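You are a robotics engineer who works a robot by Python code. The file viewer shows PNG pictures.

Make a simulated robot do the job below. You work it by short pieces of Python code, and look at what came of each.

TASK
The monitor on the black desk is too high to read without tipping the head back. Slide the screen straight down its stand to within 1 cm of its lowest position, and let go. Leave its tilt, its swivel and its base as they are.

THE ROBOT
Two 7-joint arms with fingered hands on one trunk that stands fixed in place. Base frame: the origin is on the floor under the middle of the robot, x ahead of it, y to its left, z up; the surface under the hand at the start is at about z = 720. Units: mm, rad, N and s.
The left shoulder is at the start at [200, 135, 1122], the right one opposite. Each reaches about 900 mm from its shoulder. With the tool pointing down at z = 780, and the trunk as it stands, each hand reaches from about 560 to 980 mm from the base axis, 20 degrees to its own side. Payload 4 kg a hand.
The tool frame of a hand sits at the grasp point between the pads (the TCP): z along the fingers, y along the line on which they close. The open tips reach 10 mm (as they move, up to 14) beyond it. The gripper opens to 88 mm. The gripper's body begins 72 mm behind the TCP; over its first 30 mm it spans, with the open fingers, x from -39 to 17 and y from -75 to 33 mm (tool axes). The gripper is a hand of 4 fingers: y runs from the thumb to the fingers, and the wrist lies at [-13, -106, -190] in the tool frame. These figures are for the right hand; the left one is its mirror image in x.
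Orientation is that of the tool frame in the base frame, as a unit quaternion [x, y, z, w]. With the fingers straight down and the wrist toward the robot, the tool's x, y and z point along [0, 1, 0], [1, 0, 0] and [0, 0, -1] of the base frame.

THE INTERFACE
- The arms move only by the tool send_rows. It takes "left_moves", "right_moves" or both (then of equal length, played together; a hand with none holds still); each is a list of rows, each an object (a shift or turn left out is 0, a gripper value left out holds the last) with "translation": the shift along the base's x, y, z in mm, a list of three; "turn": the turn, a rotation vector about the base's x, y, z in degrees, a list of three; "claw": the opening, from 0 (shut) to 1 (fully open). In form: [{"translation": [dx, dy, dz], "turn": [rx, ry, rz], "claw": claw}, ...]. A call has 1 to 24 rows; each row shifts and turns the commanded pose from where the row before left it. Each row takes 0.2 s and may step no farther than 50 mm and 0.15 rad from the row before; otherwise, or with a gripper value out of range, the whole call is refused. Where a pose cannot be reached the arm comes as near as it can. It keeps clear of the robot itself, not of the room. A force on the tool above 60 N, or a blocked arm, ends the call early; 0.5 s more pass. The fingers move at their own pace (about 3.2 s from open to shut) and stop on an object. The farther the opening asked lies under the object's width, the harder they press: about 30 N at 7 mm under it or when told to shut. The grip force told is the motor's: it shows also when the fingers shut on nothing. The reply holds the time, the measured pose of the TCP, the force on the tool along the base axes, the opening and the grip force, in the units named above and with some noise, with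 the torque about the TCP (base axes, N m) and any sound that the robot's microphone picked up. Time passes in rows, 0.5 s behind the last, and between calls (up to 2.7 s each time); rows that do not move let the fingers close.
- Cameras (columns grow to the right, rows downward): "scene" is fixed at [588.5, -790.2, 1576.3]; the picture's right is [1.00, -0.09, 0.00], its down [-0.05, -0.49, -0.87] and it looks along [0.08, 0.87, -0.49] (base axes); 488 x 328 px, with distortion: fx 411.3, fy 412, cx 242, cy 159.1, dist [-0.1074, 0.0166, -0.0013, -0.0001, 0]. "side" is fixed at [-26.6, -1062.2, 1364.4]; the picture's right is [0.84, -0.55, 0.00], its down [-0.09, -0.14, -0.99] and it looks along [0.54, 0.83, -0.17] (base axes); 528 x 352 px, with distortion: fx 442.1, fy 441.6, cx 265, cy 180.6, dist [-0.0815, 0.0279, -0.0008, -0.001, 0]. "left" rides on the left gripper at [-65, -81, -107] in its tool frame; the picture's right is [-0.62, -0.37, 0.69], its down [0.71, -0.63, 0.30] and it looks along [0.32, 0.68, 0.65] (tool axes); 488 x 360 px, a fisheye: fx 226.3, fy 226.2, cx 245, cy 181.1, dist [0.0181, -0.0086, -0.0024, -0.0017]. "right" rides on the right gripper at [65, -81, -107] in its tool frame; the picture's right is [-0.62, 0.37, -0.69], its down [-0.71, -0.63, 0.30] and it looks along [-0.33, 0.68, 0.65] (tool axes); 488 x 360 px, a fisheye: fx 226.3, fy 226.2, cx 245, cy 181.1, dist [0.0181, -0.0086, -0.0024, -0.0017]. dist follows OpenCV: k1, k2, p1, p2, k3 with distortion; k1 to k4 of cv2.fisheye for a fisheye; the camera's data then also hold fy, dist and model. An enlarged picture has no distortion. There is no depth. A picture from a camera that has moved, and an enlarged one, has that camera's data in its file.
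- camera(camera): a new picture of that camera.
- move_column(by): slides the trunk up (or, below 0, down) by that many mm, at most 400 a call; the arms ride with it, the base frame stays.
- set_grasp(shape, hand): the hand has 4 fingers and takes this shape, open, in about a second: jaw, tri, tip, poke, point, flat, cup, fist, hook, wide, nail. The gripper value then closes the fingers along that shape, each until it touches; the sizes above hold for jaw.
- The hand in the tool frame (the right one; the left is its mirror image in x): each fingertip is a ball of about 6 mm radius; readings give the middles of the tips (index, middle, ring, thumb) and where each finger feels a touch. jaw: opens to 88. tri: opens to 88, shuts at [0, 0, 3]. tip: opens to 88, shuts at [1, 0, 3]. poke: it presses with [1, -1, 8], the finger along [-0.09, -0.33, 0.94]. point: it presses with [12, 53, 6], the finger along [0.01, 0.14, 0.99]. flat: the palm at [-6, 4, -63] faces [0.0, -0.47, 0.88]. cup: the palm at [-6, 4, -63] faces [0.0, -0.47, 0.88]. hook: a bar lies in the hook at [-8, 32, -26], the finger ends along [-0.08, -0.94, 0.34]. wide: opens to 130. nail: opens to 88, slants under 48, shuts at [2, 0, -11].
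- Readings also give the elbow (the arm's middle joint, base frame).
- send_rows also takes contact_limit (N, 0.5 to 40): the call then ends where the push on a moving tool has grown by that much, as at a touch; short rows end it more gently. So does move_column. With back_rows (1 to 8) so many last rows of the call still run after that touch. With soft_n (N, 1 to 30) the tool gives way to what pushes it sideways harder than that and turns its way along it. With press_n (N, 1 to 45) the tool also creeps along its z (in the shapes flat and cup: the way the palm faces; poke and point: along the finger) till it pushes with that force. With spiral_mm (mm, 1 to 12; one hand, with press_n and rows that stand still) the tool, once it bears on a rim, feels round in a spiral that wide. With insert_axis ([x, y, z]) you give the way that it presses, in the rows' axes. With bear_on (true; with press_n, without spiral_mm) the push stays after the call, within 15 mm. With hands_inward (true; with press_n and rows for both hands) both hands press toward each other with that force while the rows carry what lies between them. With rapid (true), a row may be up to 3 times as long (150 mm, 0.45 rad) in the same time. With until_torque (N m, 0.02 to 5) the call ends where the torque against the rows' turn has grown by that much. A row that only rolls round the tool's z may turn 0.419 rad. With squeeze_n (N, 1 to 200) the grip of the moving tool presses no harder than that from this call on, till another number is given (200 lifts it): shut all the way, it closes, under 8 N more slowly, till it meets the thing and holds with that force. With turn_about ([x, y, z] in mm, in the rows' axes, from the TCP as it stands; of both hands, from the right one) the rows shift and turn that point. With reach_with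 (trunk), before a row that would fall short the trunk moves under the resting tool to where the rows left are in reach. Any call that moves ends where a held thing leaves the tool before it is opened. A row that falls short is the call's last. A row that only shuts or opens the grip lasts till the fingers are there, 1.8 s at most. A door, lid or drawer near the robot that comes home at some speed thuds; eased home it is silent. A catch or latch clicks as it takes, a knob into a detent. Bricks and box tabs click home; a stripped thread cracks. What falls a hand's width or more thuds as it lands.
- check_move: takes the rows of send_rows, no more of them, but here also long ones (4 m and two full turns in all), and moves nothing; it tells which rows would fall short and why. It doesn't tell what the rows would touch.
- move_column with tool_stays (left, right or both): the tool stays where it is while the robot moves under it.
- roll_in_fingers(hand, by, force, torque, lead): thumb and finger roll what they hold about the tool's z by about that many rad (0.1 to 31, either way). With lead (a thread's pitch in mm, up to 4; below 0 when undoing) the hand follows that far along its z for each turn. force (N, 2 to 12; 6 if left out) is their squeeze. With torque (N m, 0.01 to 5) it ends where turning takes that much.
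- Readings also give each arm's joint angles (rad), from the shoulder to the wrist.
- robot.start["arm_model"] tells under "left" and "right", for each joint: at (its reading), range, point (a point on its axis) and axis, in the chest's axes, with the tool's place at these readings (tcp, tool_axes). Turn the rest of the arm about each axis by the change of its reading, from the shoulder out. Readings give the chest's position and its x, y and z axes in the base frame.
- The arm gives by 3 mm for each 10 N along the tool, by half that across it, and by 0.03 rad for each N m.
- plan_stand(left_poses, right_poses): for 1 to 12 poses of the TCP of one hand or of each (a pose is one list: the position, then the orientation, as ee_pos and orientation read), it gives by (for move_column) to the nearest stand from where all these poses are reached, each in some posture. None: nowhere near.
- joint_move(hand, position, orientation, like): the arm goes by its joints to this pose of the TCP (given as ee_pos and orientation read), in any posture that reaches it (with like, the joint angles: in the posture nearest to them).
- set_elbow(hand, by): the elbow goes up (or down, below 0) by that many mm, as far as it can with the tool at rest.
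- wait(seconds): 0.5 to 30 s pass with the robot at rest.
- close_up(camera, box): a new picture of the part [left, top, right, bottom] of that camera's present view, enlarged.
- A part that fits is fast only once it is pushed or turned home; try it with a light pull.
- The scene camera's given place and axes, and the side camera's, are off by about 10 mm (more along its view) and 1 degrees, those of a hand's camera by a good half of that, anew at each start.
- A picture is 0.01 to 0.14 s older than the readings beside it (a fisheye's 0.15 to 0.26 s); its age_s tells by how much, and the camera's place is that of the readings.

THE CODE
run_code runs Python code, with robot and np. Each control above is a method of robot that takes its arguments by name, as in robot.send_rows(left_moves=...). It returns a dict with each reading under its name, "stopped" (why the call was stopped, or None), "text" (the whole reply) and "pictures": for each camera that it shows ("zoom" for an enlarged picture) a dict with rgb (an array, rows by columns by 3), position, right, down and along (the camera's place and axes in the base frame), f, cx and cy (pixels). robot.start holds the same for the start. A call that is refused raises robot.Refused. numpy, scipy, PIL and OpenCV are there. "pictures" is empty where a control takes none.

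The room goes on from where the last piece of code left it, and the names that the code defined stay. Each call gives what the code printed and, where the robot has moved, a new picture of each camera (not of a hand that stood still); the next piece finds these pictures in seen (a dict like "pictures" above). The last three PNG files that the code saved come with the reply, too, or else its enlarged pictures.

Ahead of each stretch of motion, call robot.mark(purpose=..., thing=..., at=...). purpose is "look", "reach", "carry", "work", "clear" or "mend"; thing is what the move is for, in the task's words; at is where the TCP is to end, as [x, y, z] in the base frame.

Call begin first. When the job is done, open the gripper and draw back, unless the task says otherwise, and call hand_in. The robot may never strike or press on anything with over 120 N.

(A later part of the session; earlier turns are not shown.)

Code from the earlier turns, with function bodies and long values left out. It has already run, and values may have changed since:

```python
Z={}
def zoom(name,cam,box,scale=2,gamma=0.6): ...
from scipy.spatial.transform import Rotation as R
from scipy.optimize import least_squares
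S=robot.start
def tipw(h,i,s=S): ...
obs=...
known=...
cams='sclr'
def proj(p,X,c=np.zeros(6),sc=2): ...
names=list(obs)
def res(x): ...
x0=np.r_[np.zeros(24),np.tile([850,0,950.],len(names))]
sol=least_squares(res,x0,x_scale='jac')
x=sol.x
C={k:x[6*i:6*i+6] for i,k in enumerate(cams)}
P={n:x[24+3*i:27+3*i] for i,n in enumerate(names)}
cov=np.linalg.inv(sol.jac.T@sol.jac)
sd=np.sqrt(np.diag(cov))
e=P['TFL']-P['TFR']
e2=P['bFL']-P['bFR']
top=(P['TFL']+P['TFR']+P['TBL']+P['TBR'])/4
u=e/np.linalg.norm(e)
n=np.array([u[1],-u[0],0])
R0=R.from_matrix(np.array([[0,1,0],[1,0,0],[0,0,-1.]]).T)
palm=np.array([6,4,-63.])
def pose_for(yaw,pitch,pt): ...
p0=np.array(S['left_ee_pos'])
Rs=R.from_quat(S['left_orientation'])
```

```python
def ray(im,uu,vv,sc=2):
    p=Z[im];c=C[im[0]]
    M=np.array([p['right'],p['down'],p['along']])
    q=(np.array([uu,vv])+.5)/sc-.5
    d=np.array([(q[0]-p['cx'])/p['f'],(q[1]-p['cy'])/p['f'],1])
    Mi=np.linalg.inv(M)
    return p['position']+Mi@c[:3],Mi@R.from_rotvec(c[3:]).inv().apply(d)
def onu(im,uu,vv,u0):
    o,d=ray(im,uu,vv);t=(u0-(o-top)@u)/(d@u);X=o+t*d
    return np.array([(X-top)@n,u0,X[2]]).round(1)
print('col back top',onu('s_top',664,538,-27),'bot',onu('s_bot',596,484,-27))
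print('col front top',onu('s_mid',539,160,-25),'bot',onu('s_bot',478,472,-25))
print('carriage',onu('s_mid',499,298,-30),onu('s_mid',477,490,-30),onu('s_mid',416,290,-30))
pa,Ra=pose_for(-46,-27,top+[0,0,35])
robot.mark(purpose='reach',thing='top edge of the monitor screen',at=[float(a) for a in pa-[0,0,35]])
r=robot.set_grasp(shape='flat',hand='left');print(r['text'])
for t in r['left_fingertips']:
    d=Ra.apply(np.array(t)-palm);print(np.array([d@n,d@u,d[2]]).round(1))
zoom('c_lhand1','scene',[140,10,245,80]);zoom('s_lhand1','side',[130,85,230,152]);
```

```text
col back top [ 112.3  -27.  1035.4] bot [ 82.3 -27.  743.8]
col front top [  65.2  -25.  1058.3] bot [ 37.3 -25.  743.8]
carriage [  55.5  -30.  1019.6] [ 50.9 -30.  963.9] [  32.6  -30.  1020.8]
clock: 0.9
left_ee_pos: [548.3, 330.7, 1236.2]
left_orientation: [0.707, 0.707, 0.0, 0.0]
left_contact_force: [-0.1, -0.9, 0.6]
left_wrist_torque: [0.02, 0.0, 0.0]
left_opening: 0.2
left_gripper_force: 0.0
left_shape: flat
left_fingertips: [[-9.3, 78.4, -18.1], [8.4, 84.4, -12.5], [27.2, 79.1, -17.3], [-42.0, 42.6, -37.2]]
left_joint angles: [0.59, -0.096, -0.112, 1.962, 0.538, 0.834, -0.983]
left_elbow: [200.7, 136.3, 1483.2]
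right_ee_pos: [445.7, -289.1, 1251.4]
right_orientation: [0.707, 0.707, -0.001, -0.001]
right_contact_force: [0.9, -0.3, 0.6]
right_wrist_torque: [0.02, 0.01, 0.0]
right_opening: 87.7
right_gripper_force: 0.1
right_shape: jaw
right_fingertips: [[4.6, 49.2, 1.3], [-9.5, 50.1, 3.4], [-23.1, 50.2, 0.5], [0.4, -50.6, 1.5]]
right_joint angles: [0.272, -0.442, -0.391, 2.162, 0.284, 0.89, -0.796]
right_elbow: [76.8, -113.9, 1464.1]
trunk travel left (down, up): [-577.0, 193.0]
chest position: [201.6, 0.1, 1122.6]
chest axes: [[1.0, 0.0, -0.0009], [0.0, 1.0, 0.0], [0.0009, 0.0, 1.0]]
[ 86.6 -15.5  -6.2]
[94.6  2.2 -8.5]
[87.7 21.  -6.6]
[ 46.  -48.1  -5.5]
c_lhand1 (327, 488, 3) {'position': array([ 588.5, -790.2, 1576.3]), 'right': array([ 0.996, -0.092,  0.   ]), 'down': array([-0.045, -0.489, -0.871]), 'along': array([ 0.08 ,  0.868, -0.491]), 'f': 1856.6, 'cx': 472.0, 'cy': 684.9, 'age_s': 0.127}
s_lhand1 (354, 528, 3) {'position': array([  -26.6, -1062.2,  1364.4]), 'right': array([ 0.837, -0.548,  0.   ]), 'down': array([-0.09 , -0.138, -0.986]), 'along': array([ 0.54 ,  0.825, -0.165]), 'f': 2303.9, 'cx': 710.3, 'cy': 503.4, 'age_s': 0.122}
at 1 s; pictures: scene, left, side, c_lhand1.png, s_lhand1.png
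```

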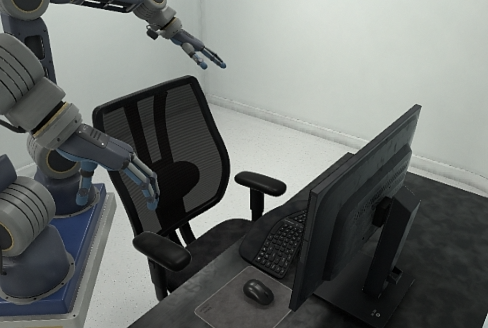

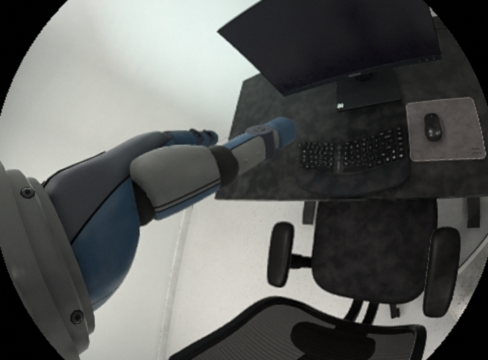

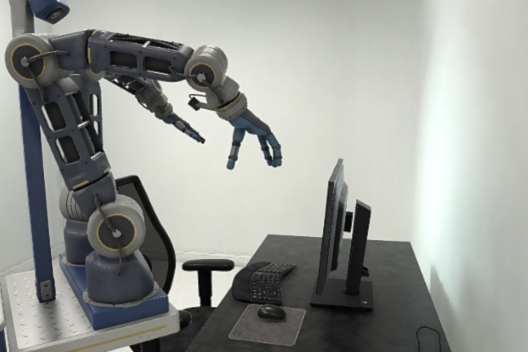

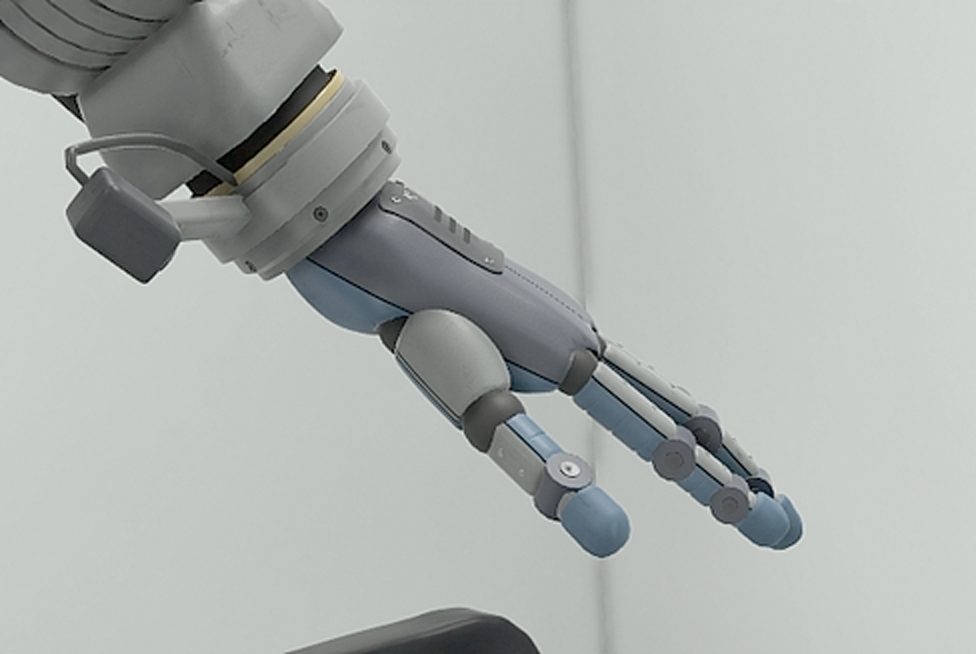

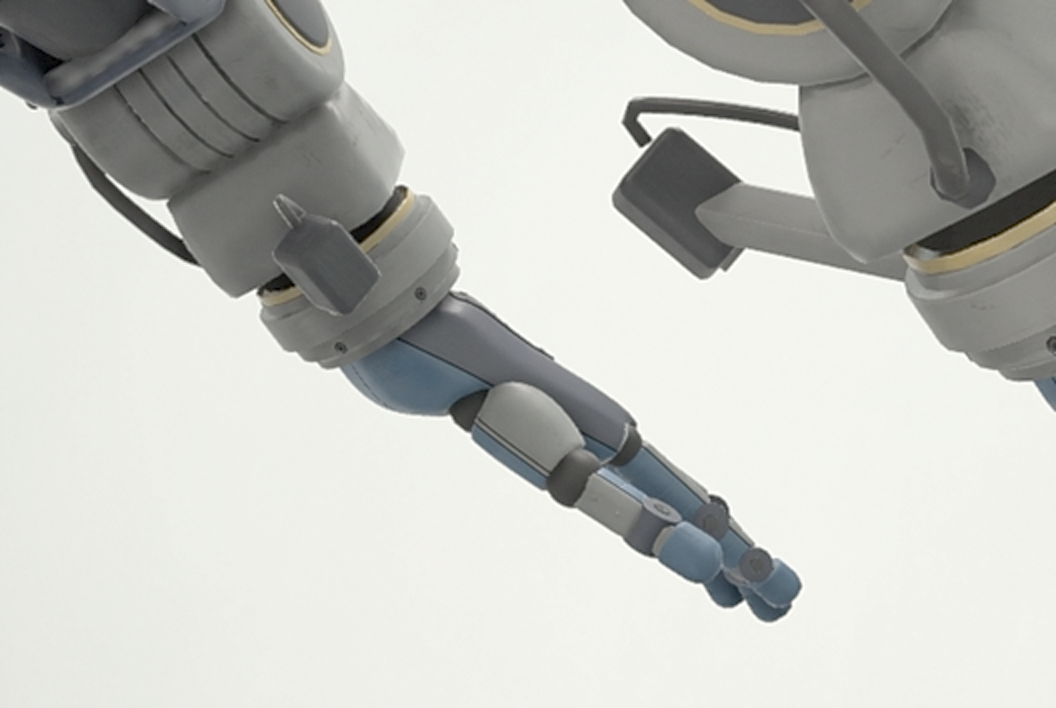

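```python
def tri(o):
    A=np.zeros((3,3));b=np.zeros(3)
    for im,uu,vv in o:
        p,d=ray(im,uu,vv);d=d/np.linalg.norm(d);Q=np.eye(3)-np.outer(d,d);A+=Q;b+=Q@p
    return np.linalg.solve(A,b)
Rn=R.from_quat(r['left_orientation']);pn=np.array(r['left_ee_pos'])
for nm,a,b in [('cmc',(400,335),(472,408)),('mcp',(494,420),(573,477)),('ip',(563,487),(655,527)),('tip',(603,530),(697,558)),('idxmcp',(578,371),(624,445))]:
    X=tri([('c_lhand1',*a),('s_lhand1',*b)]);t=Rn.inv().apply(X-pn);d=Ra.apply(t-palm)
    print(nm,t.round(1),np.array([d@n,d@u,d[2]]).round(1))
```

```text
cmc [-12.3 -26.  -79.5] [-34.2 -18.2   1.1]
mcp [-29.2  -0.2 -57.9] [ -1.5 -35.2  -6.4]
ip [-47.9  18.6 -42.6] [ 22.2 -54.  -11.6]
tip [-56.2  29.1 -32.4] [ 36.1 -62.2 -15.8]
idxmcp [-12.3  24.7 -66.7] [ 16.8 -18.3  12.7]
at 1 s; pictures: none, as the robot has not moved
```

```python
def rows_to(p0,Ra_,p1,Rb_,N,pt=np.zeros(3),arc=0):
    rv=(Rb_*Ra_.inv()).as_rotvec();a=p0+Ra_.apply(pt);b=p1+Rb_.apply(pt)
    rows=[];pp=p0;Rp=Ra_
    for i in range(1,N+1):
        t=i/N;s=t*t*(3-2*t)
        Ri=R.from_rotvec(rv*s)*Ra_;pi=a+(b-a)*s+np.array([0,0,arc*np.sin(np.pi*s)])-Ri.apply(pt)
        rows.append({'translation':[float(v) for v in pi-pp],'turn':[float(v) for v in (Ri*Rp.inv()).as_rotvec(degrees=True)]});pp=pi;Rp=Ri
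    return rows
ax=np.sin(np.radians(5.1))*n+np.array([0,0,np.cos(np.radians(5.1))])
Rw=R.from_rotvec(n*np.radians(-8))*Ra
ph=top+ax*28-Rw.apply(palm)
rows=rows_to(pn,Rn,ph,Rw,19,palm,arc=15)
print(ph,max(np.linalg.norm(a['translation']) for a in rows))
c=robot.check_move(left_moves=rows+[{'translation':list(-ax*125)}]);print(c['text'])
def brief(r):
    print('stopped',r['stopped'],'| t',r['clock'],'pos',r['left_ee_pos'],'F',r['left_contact_force'],'T',r['left_wrist_torque'])
if 'every row is in reach' in c['text']:
    robot.mark(purpose='reach',thing='top edge of the monitor screen',at=[float(a) for a in ph-ax*24])
    r=robot.send_rows(left_moves=rows);print(r['text'])
    zoom('s_h1','side',[285,135,390,205]);zoom('c_h1','scene',[300,75,435,165]);
```

```text
[ 958.582  -29.928 1139.877] 43.80828601618795
every row is in reach
left fingertips at the last pose, as now bent (base frame): [[991.0, -68.0, 1069.0], [1010.0, -61.0, 1063.0], [1017.0, -43.0, 1063.0], [939.0, -61.0, 1073.0]]
clock: 5.8
left_ee_pos: [959.2, -29.8, 1141.1]
left_orientation: [0.894, 0.378, 0.023, 0.242]
left_contact_force: [0.3, 0.2, -0.5]
left_wrist_torque: [-0.02, -0.03, -0.01]
left_opening: 0.2
left_gripper_force: 0.0
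left_shape: flat
left_fingertips: [[-10.1, 78.8, -18.2], [8.4, 88.6, -14.4], [27.1, 81.6, -20.4], [-33.9, 46.8, -39.1]]
left_joint angles: [0.056, 1.058, 0.253, 0.663, 0.848, 0.801, -1.148]
left_elbow: [533.0, 145.7, 1265.0]
right_ee_pos: [445.9, -289.1, 1251.4]
right_orientation: [0.707, 0.707, -0.001, -0.001]
right_contact_force: [-0.1, -0.2, 0.9]
right_wrist_torque: [-0.03, 0.05, 0.02]
right_opening: 87.7
right_gripper_force: 0.0
right_shape: jaw
right_fingertips: [[4.6, 49.2, 1.3], [-9.5, 50.1, 3.4], [-23.1, 50.2, 0.5], [0.4, -50.6, 1.5]]
right_joint angles: [0.274, -0.443, -0.391, 2.162, 0.284, 0.89, -0.796]
right_elbow: [77.6, -114.3, 1461.7]
left joints allow a turn about the tool's z of: [0.175, -1.571]
trunk travel left (down, up): [-577.0, 193.0]
chest position: [202.1, 0.0, 1122.5]
chest axes: [[1.0, 0.0, -0.0014], [0.0, 1.0, 0.0001], [0.0014, -0.0001, 1.0]]
s_h1 (354, 528, 3) {'position': array([  -26.6, -1062.2,  1364.4]), 'right': array([ 0.837, -0.548,  0.   ]), 'down': array([-0.09 , -0.138, -0.986]), 'along': array([ 0.54 ,  0.825, -0.165]), 'f': 2203.4, 'cx': -99.9, 'cy': 230.1, 'age_s': 0.133}
c_h1 (327, 488, 3) {'position': array([ 588.5, -790.2, 1576.3]), 'right': array([ 0.996, -0.092,  0.   ]), 'down': array([-0.045, -0.489, -0.871]), 'along': array([ 0.08 ,  0.868, -0.491]), 'f': 1429.8, 'cx': -202.3, 'cy': 302.8, 'age_s': 0.138}
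at 6 s; pictures: scene, left, side, s_h1.png, c_h1.png
```

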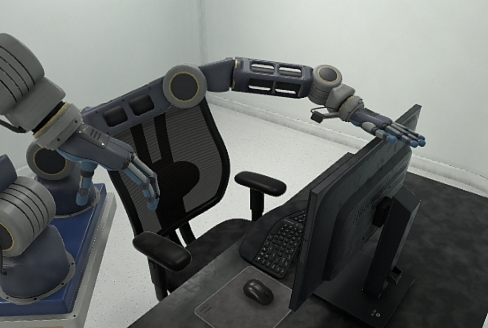

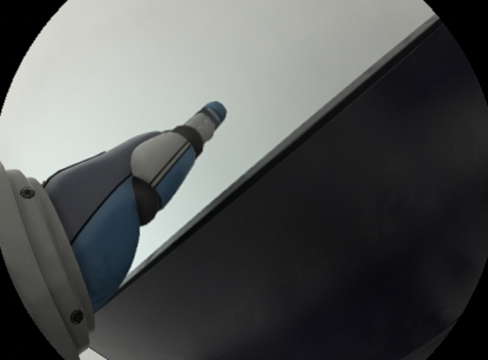

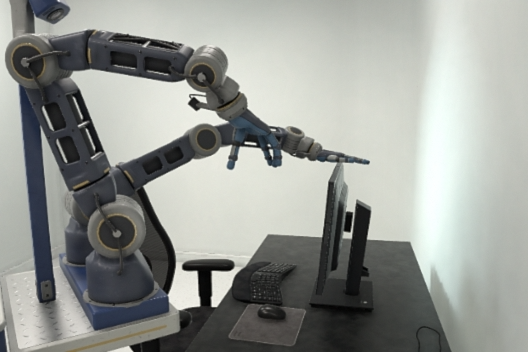

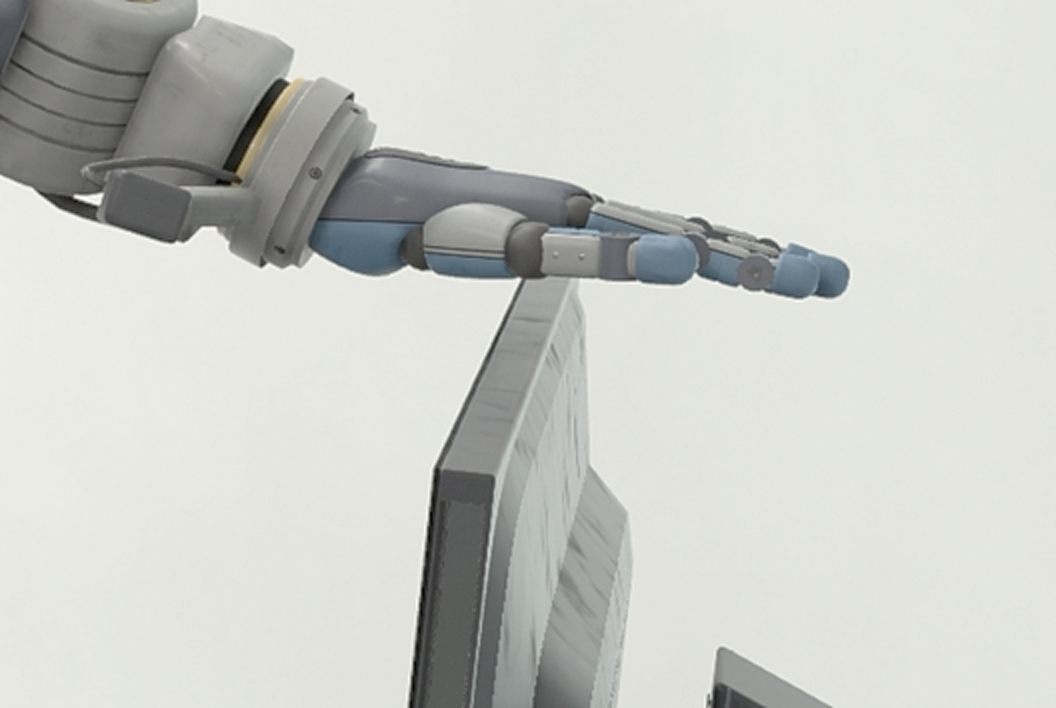

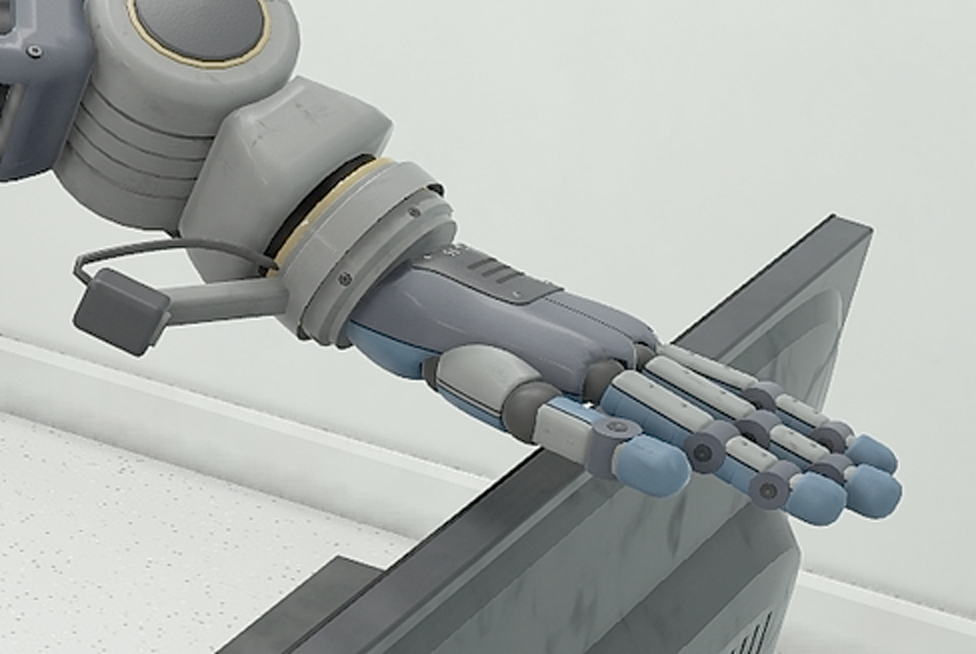

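```python
robot.mark(purpose='work',thing='monitor screen',at=[float(a) for a in ph-ax*50])
r=robot.send_rows(left_moves=[{'translation':[float(v) for v in -ax*5]}]*10,contact_limit=32);print(r['text'])
zoom('s_top1','side',[295,150,415,230]);zoom('s_bot1','side',[290,240,410,320]);zoom('s_mid1','side',[310,190,400,250]);
```

```text
clock: 8.2
left_ee_pos: [953.6, -26.6, 1096.2]
left_orientation: [0.894, 0.378, 0.025, 0.24]
left_contact_force: [-2.8, -1.9, 8.8]
left_wrist_torque: [0.21, 0.02, 0.06]
left_opening: 0.2
left_gripper_force: 0.0
left_shape: flat
left_fingertips: [[-10.3, 77.8, -16.8], [8.8, 88.8, -15.0], [27.1, 81.6, -20.4], [-35.0, 47.4, -39.1]]
left_touch: [-, -, -, [-16.3, -2.0, -59.8]]
left_joint angles: [0.101, 1.066, 0.323, 0.806, 0.894, 0.705, -1.302]
left_elbow: [528.6, 157.9, 1265.4]
right_ee_pos: [445.9, -289.2, 1251.3]
right_orientation: [0.707, 0.707, -0.001, -0.001]
right_contact_force: [-0.1, 0.8, 0.3]
right_wrist_torque: [0.0, 0.03, 0.01]
right_opening: 87.7
right_gripper_force: 0.0
right_shape: jaw
right_fingertips: [[4.6, 49.2, 1.3], [-9.5, 50.1, 3.4], [-23.1, 50.2, 0.5], [0.4, -50.6, 1.5]]
right_joint angles: [0.272, -0.442, -0.391, 2.162, 0.284, 0.888, -0.796]
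right_elbow: [77.2, -117.0, 1463.9]
left joints allow a turn about the tool's z of: [0.175, -1.745]
trunk travel left (down, up): [-577.0, 193.0]
chest position: [201.7, -0.1, 1122.6]
chest axes: [[1.0, 0.0, -0.001], [0.0, 1.0, 0.0001], [0.001, -0.0001, 1.0]]
s_top1 (354, 528, 3) {'position': array([  -26.6, -1062.2,  1364.4]), 'right': array([ 0.837, -0.548,  0.   ]), 'down': array([-0.09 , -0.138, -0.986]), 'along': array([ 0.54 ,  0.825, -0.165]), 'f': 1918.3, 'cx': -130.4, 'cy': 135.4, 'age_s': 0.13}
s_bot1 (354, 528, 3) {'position': array([  -26.6, -1062.2,  1364.4]), 'right': array([ 0.837, -0.548,  0.   ]), 'down': array([-0.09 , -0.138, -0.986]), 'along': array([ 0.54 ,  0.825, -0.165]), 'f': 1896.0, 'cx': -106.4, 'cy': -255.5, 'age_s': 0.13}
s_mid1 (354, 528, 3) {'position': array([  -26.6, -1062.2,  1364.4]), 'right': array([ 0.837, -0.548,  0.   ]), 'down': array([-0.09 , -0.138, -0.986]), 'along': array([ 0.54 ,  0.825, -0.165]), 'f': 2551.7, 'cx': -259.9, 'cy': -53.0, 'age_s': 0.13}
at 8 s; pictures: scene, left, side, s_top1.png, s_bot1.png, s_mid1.png
```

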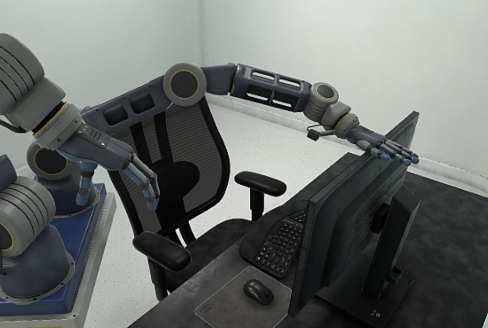

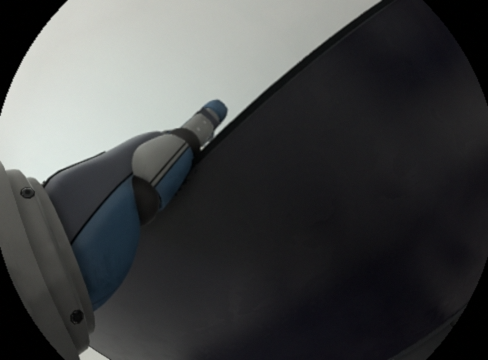

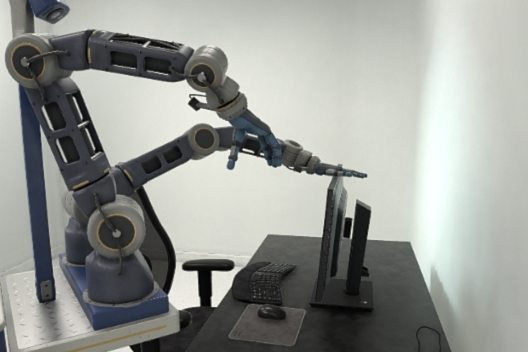

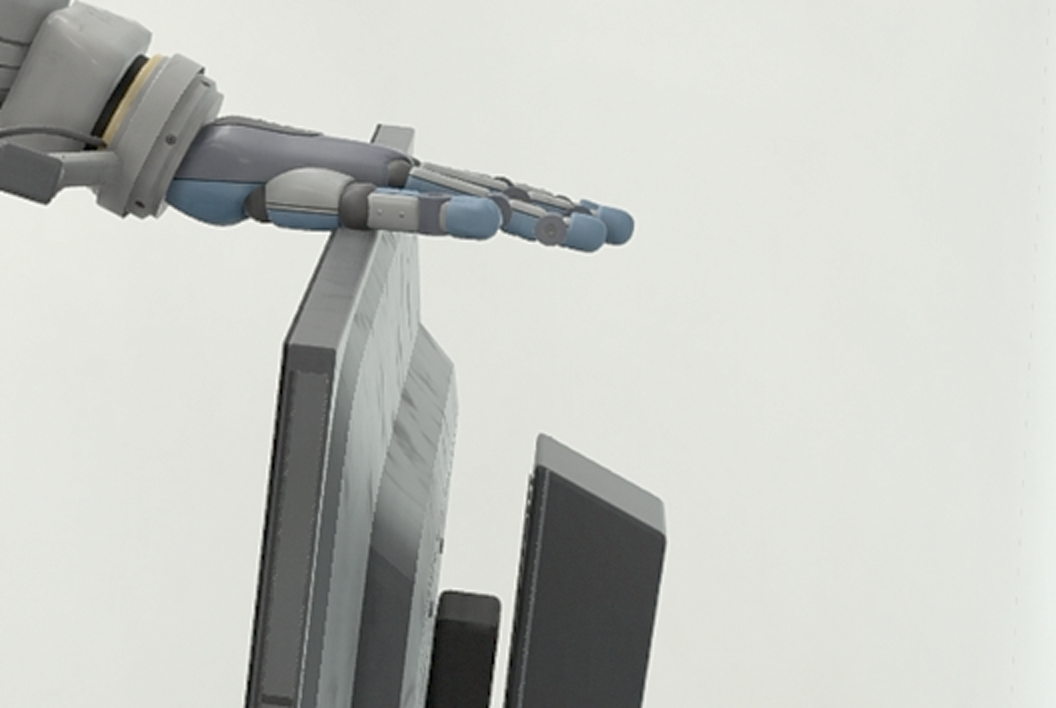

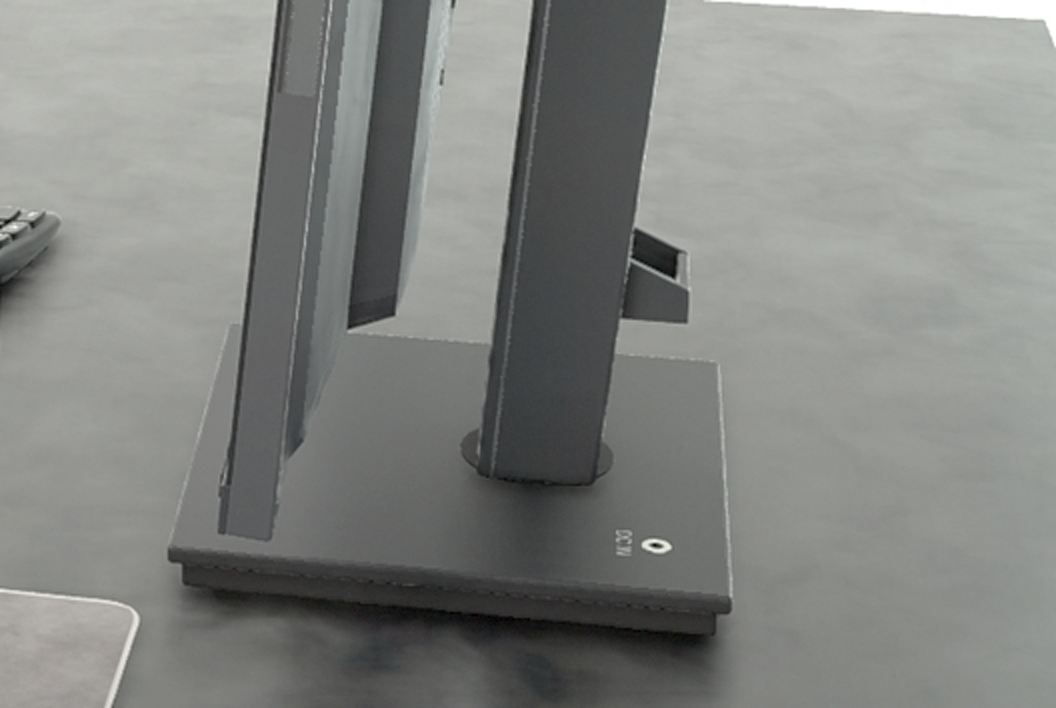

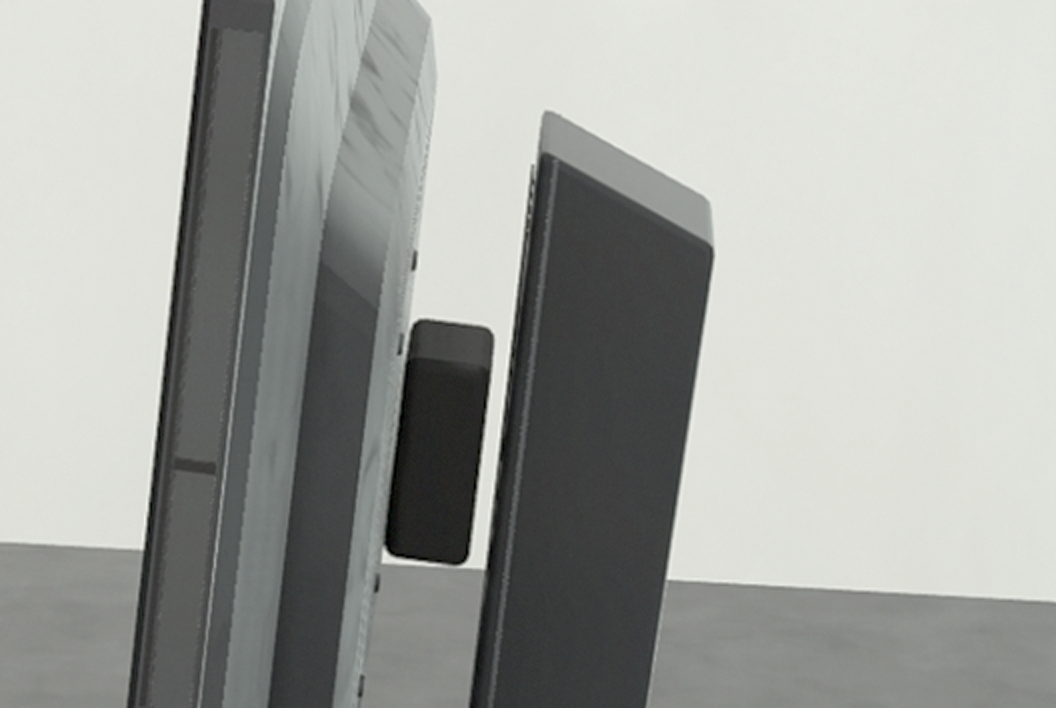

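```python
print(onu('s_top',291,278,-266),onu('s_top1',284,342,-266),onu('s_bot',225,475,-266),onu('s_bot1',219,534,-266))
robot.mark(purpose='work',thing='monitor screen',at=[float(a) for a in ph-ax*130])
r=robot.send_rows(left_moves=[{'translation':[float(v) for v in -ax*4]}]*20,contact_limit=14);print(r['text'])
zoom('s_top2','side',[295,150,415,230]);zoom('s_bot2','side',[290,240,410,320]);zoom('s_all2','side',[220,140,475,310]);
```

```text
[  -8. -266. 1169.] [  -9.8 -266.  1148.8] [ -37.4 -266.   841.8] [ -39.1 -266.   821. ]
clock: 12.9
left_ee_pos: [949.7, -23.1, 1029.0]
left_orientation: [0.894, 0.379, 0.024, 0.239]
left_contact_force: [-2.2, 0.3, 4.0]
left_wrist_torque: [0.12, 0.0, 0.06]
left_opening: 0.2
left_gripper_force: 0.0
left_shape: flat
left_fingertips: [[-9.2, 78.1, -18.1], [9.7, 89.4, -17.5], [27.1, 81.6, -20.4], [-34.0, 47.3, -39.2]]
left_touch: [-, -, -, [-14.4, -2.9, -60.2]]
left_joint angles: [0.154, 1.136, 0.414, 0.901, 0.934, 0.613, -1.477]
left_elbow: [538.4, 172.2, 1241.6]
right_ee_pos: [446.2, -289.0, 1251.5]
right_orientation: [0.707, 0.707, -0.001, -0.001]
right_contact_force: [0.1, 0.1, -0.4]
right_wrist_torque: [0.02, -0.03, 0.02]
right_opening: 87.7
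right_gripper_force: 0.0
right_shape: jaw
right_fingertips: [[4.6, 49.2, 1.3], [-9.5, 50.1, 3.4], [-23.1, 50.2, 0.5], [0.4, -50.6, 1.5]]
right_joint angles: [0.272, -0.442, -0.391, 2.162, 0.284, 0.89, -0.796]
right_elbow: [77.2, -117.0, 1463.9]
left joints allow a turn about the tool's z of: [0.349, -1.92]
trunk travel left (down, up): [-577.0, 193.0]
chest position: [202.0, 0.1, 1122.3]
chest axes: [[1.0, 0.0001, -0.0012], [-0.0001, 1.0, 0.0001], [0.0012, -0.0001, 1.0]]
stopped in row 20 (left hand): the force on the tool changed by as much as was asked; the commanded pose now lies on the row's line, as far along as the tool got
s_top2 (354, 528, 3) {'position': array([  -26.6, -1062.2,  1364.4]), 'right': array([ 0.837, -0.548,  0.   ]), 'down': array([-0.09 , -0.138, -0.986]), 'along': array([ 0.54 ,  0.825, -0.165]), 'f': 1918.3, 'cx': -130.4, 'cy': 135.4, 'age_s': 0.121}
s_bot2 (354, 528, 3) {'position': array([  -26.6, -1062.2,  1364.4]), 'right': array([ 0.837, -0.548,  0.   ]), 'down': array([-0.09 , -0.138, -0.986]), 'along': array([ 0.54 ,  0.825, -0.165]), 'f': 1896.0, 'cx': -106.4, 'cy': -255.5, 'age_s': 0.121}
s_all2 (354, 528, 3) {'position': array([  -26.6, -1062.2,  1364.4]), 'right': array([ 0.837, -0.548,  0.   ]), 'down': array([-0.09 , -0.138, -0.986]), 'along': array([ 0.54 ,  0.825, -0.165]), 'f': 894.6, 'cx': 91.7, 'cy': 84.3, 'age_s': 0.121}
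at 13 s; pictures: scene, left, side, s_top2.png, s_bot2.png, s_all2.png
```

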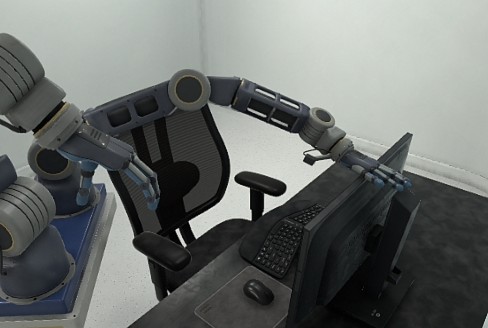

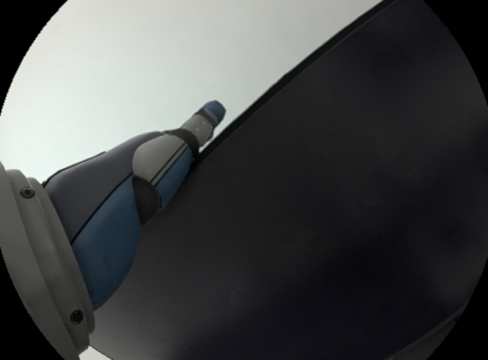

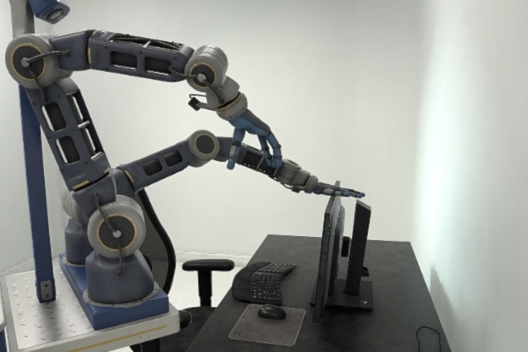

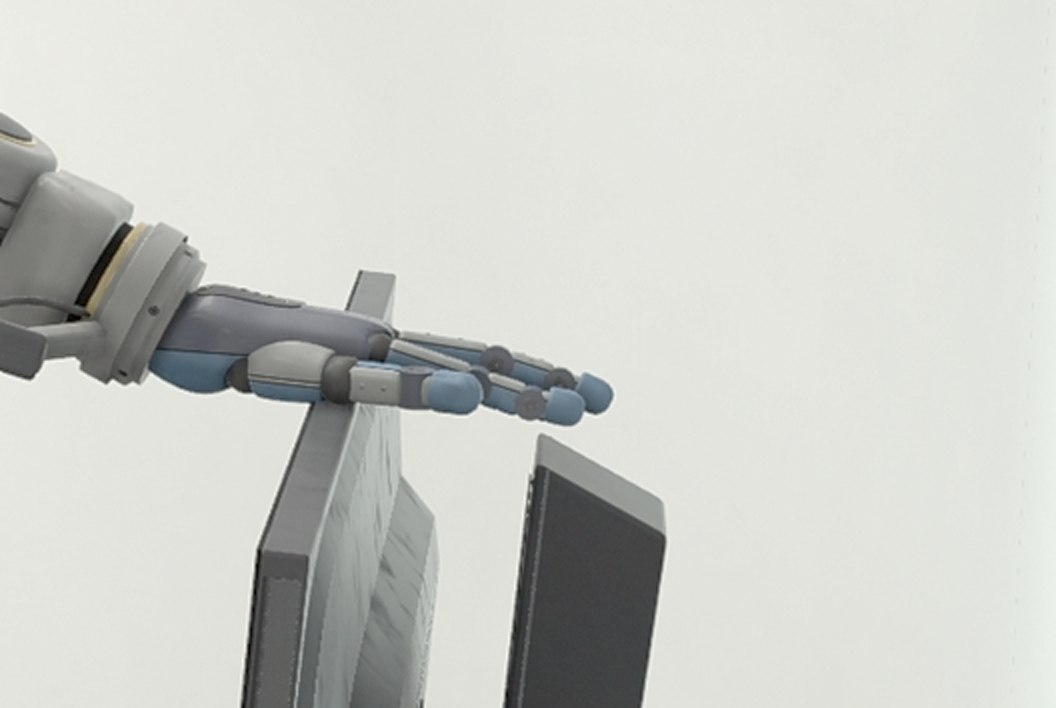

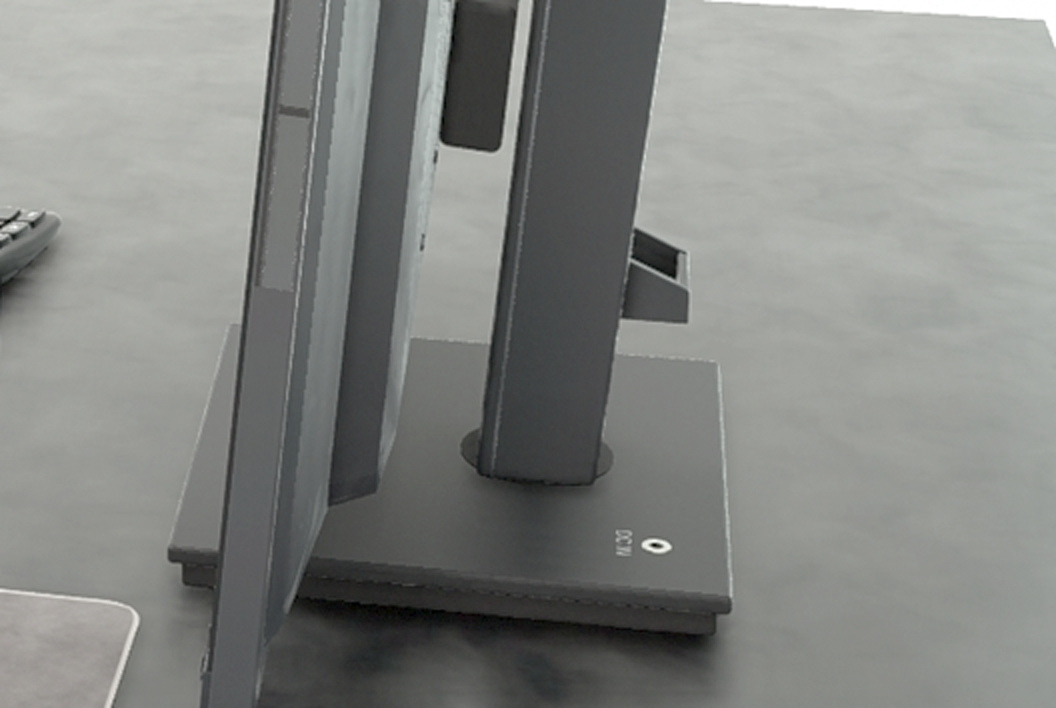

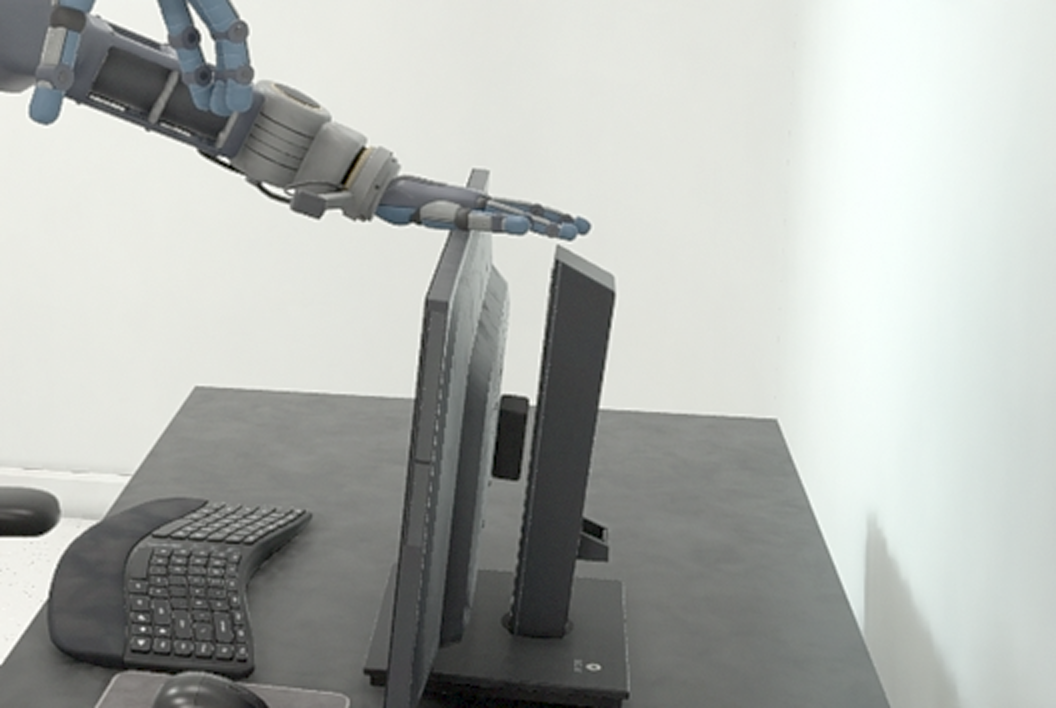

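```python
print('top near',onu('s_top2',257,550,-266),'top far',onu('s_top',384,78,266),onu('s_top2',359,270,266))
for i in range(4):
    X=tipw('left',i,r);print(i,np.array([(X-top)@n,(X-top)@u,X[2]]).round(1))
zoom('s_fing','side',[320,175,380,215]);zoom('s_low','side',[295,270,385,330]);zoom('l_low','left',[230,170,488,360]);
```

```text
top near [ -17.1 -266.  1082.3] top far [  -7.9  266.  1169.3] [ -17.1  266.  1082.9]
0 [  78.   -17.8 1081.1]
1 [  88.4    1.5 1082.9]
2 [  80.2   18.6 1079.6]
3 [  41.   -41.6 1089.4]
s_fing (354, 528, 3) {'position': array([  -26.6, -1062.2,  1364.4]), 'right': array([ 0.837, -0.548,  0.   ]), 'down': array([-0.09 , -0.138, -0.986]), 'along': array([ 0.54 ,  0.825, -0.165]), 'f': 3847.3, 'cx': -479.7, 'cy': 50.8, 'age_s': 0.121}
s_low (354, 528, 3) {'position': array([  -26.6, -1062.2,  1364.4]), 'right': array([ 0.837, -0.548,  0.   ]), 'down': array([-0.09 , -0.138, -0.986]), 'along': array([ 0.54 ,  0.825, -0.165]), 'f': 2516.6, 'cx': -169.1, 'cy': -511.6, 'age_s': 0.121}
l_low (488, 488, 3) {'position': array([ 825.9,   25.1, 1097.3]), 'right': array([-0.53 , -0.489, -0.693]), 'down': array([ 0.157,  0.746, -0.647]), 'along': array([ 0.833, -0.451, -0.319]), 'f': 219.0, 'cx': 18.2, 'cy': 18.2, 'age_s': 0.215}
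at 13 s; pictures: s_fing.png, s_low.png, l_low.png
```

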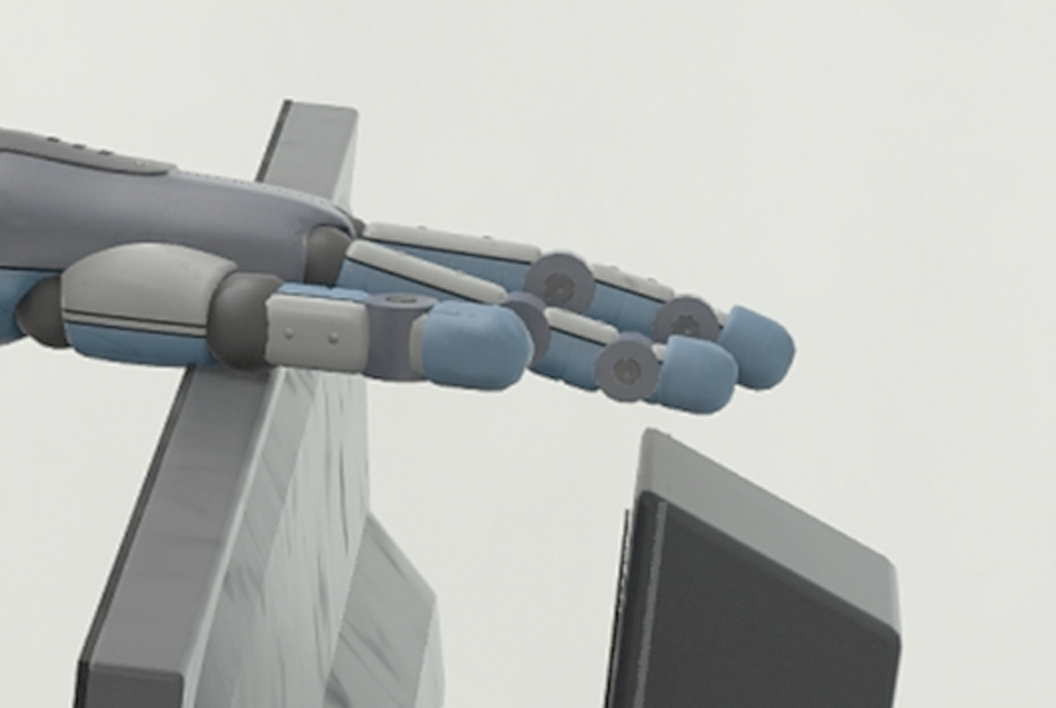

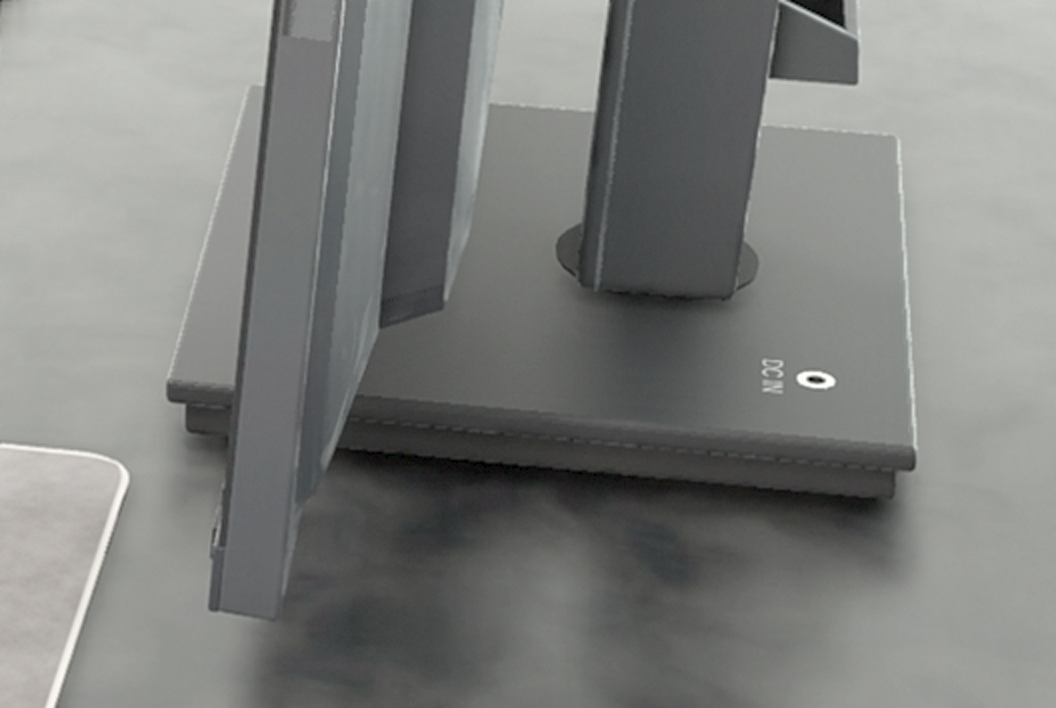

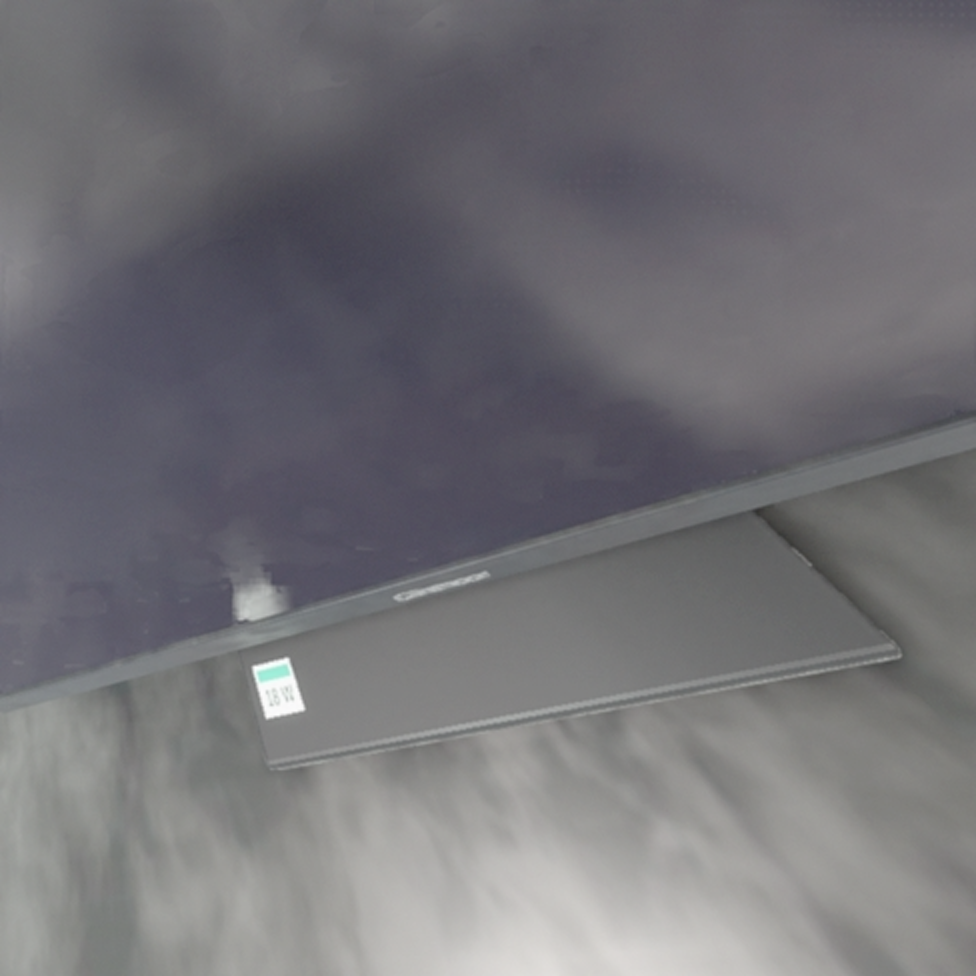

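```python
print('bottom front/back',onu('s_low',209,610,-266),onu('s_low',276,618,-266),'base',onu('s_low',167,381,-111))
pc=np.array(r['left_ee_pos'])
back=np.array([-0.80,0.60,0])
B=[np.zeros(3),ax*65,ax*70+back*60,np.array([0,0,85])+back*250]
N=13;pts=[]
for i in range(N+1):
    t=i/N;s=t*t*(3-2*t)
    pts.append((1-s)**3*B[0]+3*(1-s)**2*s*B[1]+3*(1-s)*s*s*B[2]+s**3*B[3])
rows=[{'translation':[float(v) for v in b-a],'claw':1.0} for a,b in zip(pts,pts[1:])]
print(max(np.linalg.norm(a['translation']) for a in rows))
c=robot.check_move(left_moves=rows);print(c['text'])
if 'every row is in reach' in c['text']:
    robot.mark(purpose='clear',thing='monitor screen',at=[float(a) for a in pc+pts[-1]])
    r=robot.send_rows(left_moves=rows);print(r['text'])
    zoom('s_top3','side',[295,150,415,230]);zoom('s_low3','side',[295,270,385,330]);zoom('c_bot3','scene',[260,195,458,328]);
```

```text
bottom front/back [ -44.8 -266.   754.7] [ -28.  -266.   754.4] base [ -73.6 -111.   741.7]
40.723175587659526
every row is in reach
left fingertips at the last pose, as now bent (base frame): [[792.0, 83.0, 1165.0], [813.0, 88.0, 1166.0], [820.0, 106.0, 1163.0], [750.0, 93.0, 1174.0]]
clock: 16.0
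left_ee_pos: [751.2, 128.9, 1113.0]
left_orientation: [0.893, 0.379, 0.026, 0.24]
left_contact_force: [0.5, -0.7, -0.2]
left_wrist_torque: [-0.03, 0.0, -0.01]
left_opening: 0.2
left_gripper_force: 0.0
left_shape: flat
left_fingertips: [[-10.0, 78.2, -17.2], [9.7, 89.4, -17.5], [27.1, 81.6, -20.4], [-34.8, 47.3, -40.2]]
left_joint angles: [0.799, 0.593, 0.661, 1.806, 1.196, 0.703, -1.943]
left_elbow: [373.1, 280.8, 1403.7]
right_ee_pos: [446.2, -288.8, 1251.4]
right_orientation: [0.707, 0.707, -0.001, -0.001]
right_contact_force: [-1.5, 0.0, 1.3]
right_wrist_torque: [-0.02, 0.0, 0.0]
right_opening: 87.7
right_gripper_force: 0.0
right_shape: jaw
right_fingertips: [[4.6, 49.2, 1.3], [-9.5, 50.1, 3.4], [-23.1, 50.2, 0.5], [0.4, -50.6, 1.5]]
right_joint angles: [0.272, -0.442, -0.391, 2.164, 0.284, 0.888, -0.796]
right_elbow: [78.7, -116.5, 1464.8]
left joints allow a turn about the tool's z of: [2.618, -6.283]
trunk travel left (down, up): [-577.0, 193.0]
chest position: [201.5, -0.6, 1122.6]
chest axes: [[1.0, 0.0, -0.0012], [0.0, 1.0, -0.0001], [0.0012, 0.0001, 1.0]]
s_top3 (354, 528, 3) {'position': array([  -26.6, -1062.2,  1364.4]), 'right': array([ 0.837, -0.548,  0.   ]), 'down': array([-0.09 , -0.138, -0.986]), 'along': array([ 0.54 ,  0.825, -0.165]), 'f': 1918.3, 'cx': -130.4, 'cy': 135.4, 'age_s': 0.118}
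s_low3 (354, 528, 3) {'position': array([  -26.6, -1062.2,  1364.4]), 'right': array([ 0.837, -0.548,  0.   ]), 'down': array([-0.09 , -0.138, -0.986]), 'along': array([ 0.54 ,  0.825, -0.165]), 'f': 2516.6, 'cx': -169.1, 'cy': -511.6, 'age_s': 0.118}
c_bot3 (327, 488, 3) {'position': array([ 588.5, -790.2, 1576.3]), 'right': array([ 0.996, -0.092,  0.   ]), 'down': array([-0.045, -0.489, -0.871]), 'along': array([ 0.08 ,  0.868, -0.491]), 'f': 949.3, 'cx': -39.3, 'cy': -82.8, 'age_s': 0.123}
at 16 s; pictures: scene, left, side, s_top3.png, s_low3.png, c_bot3.png
```

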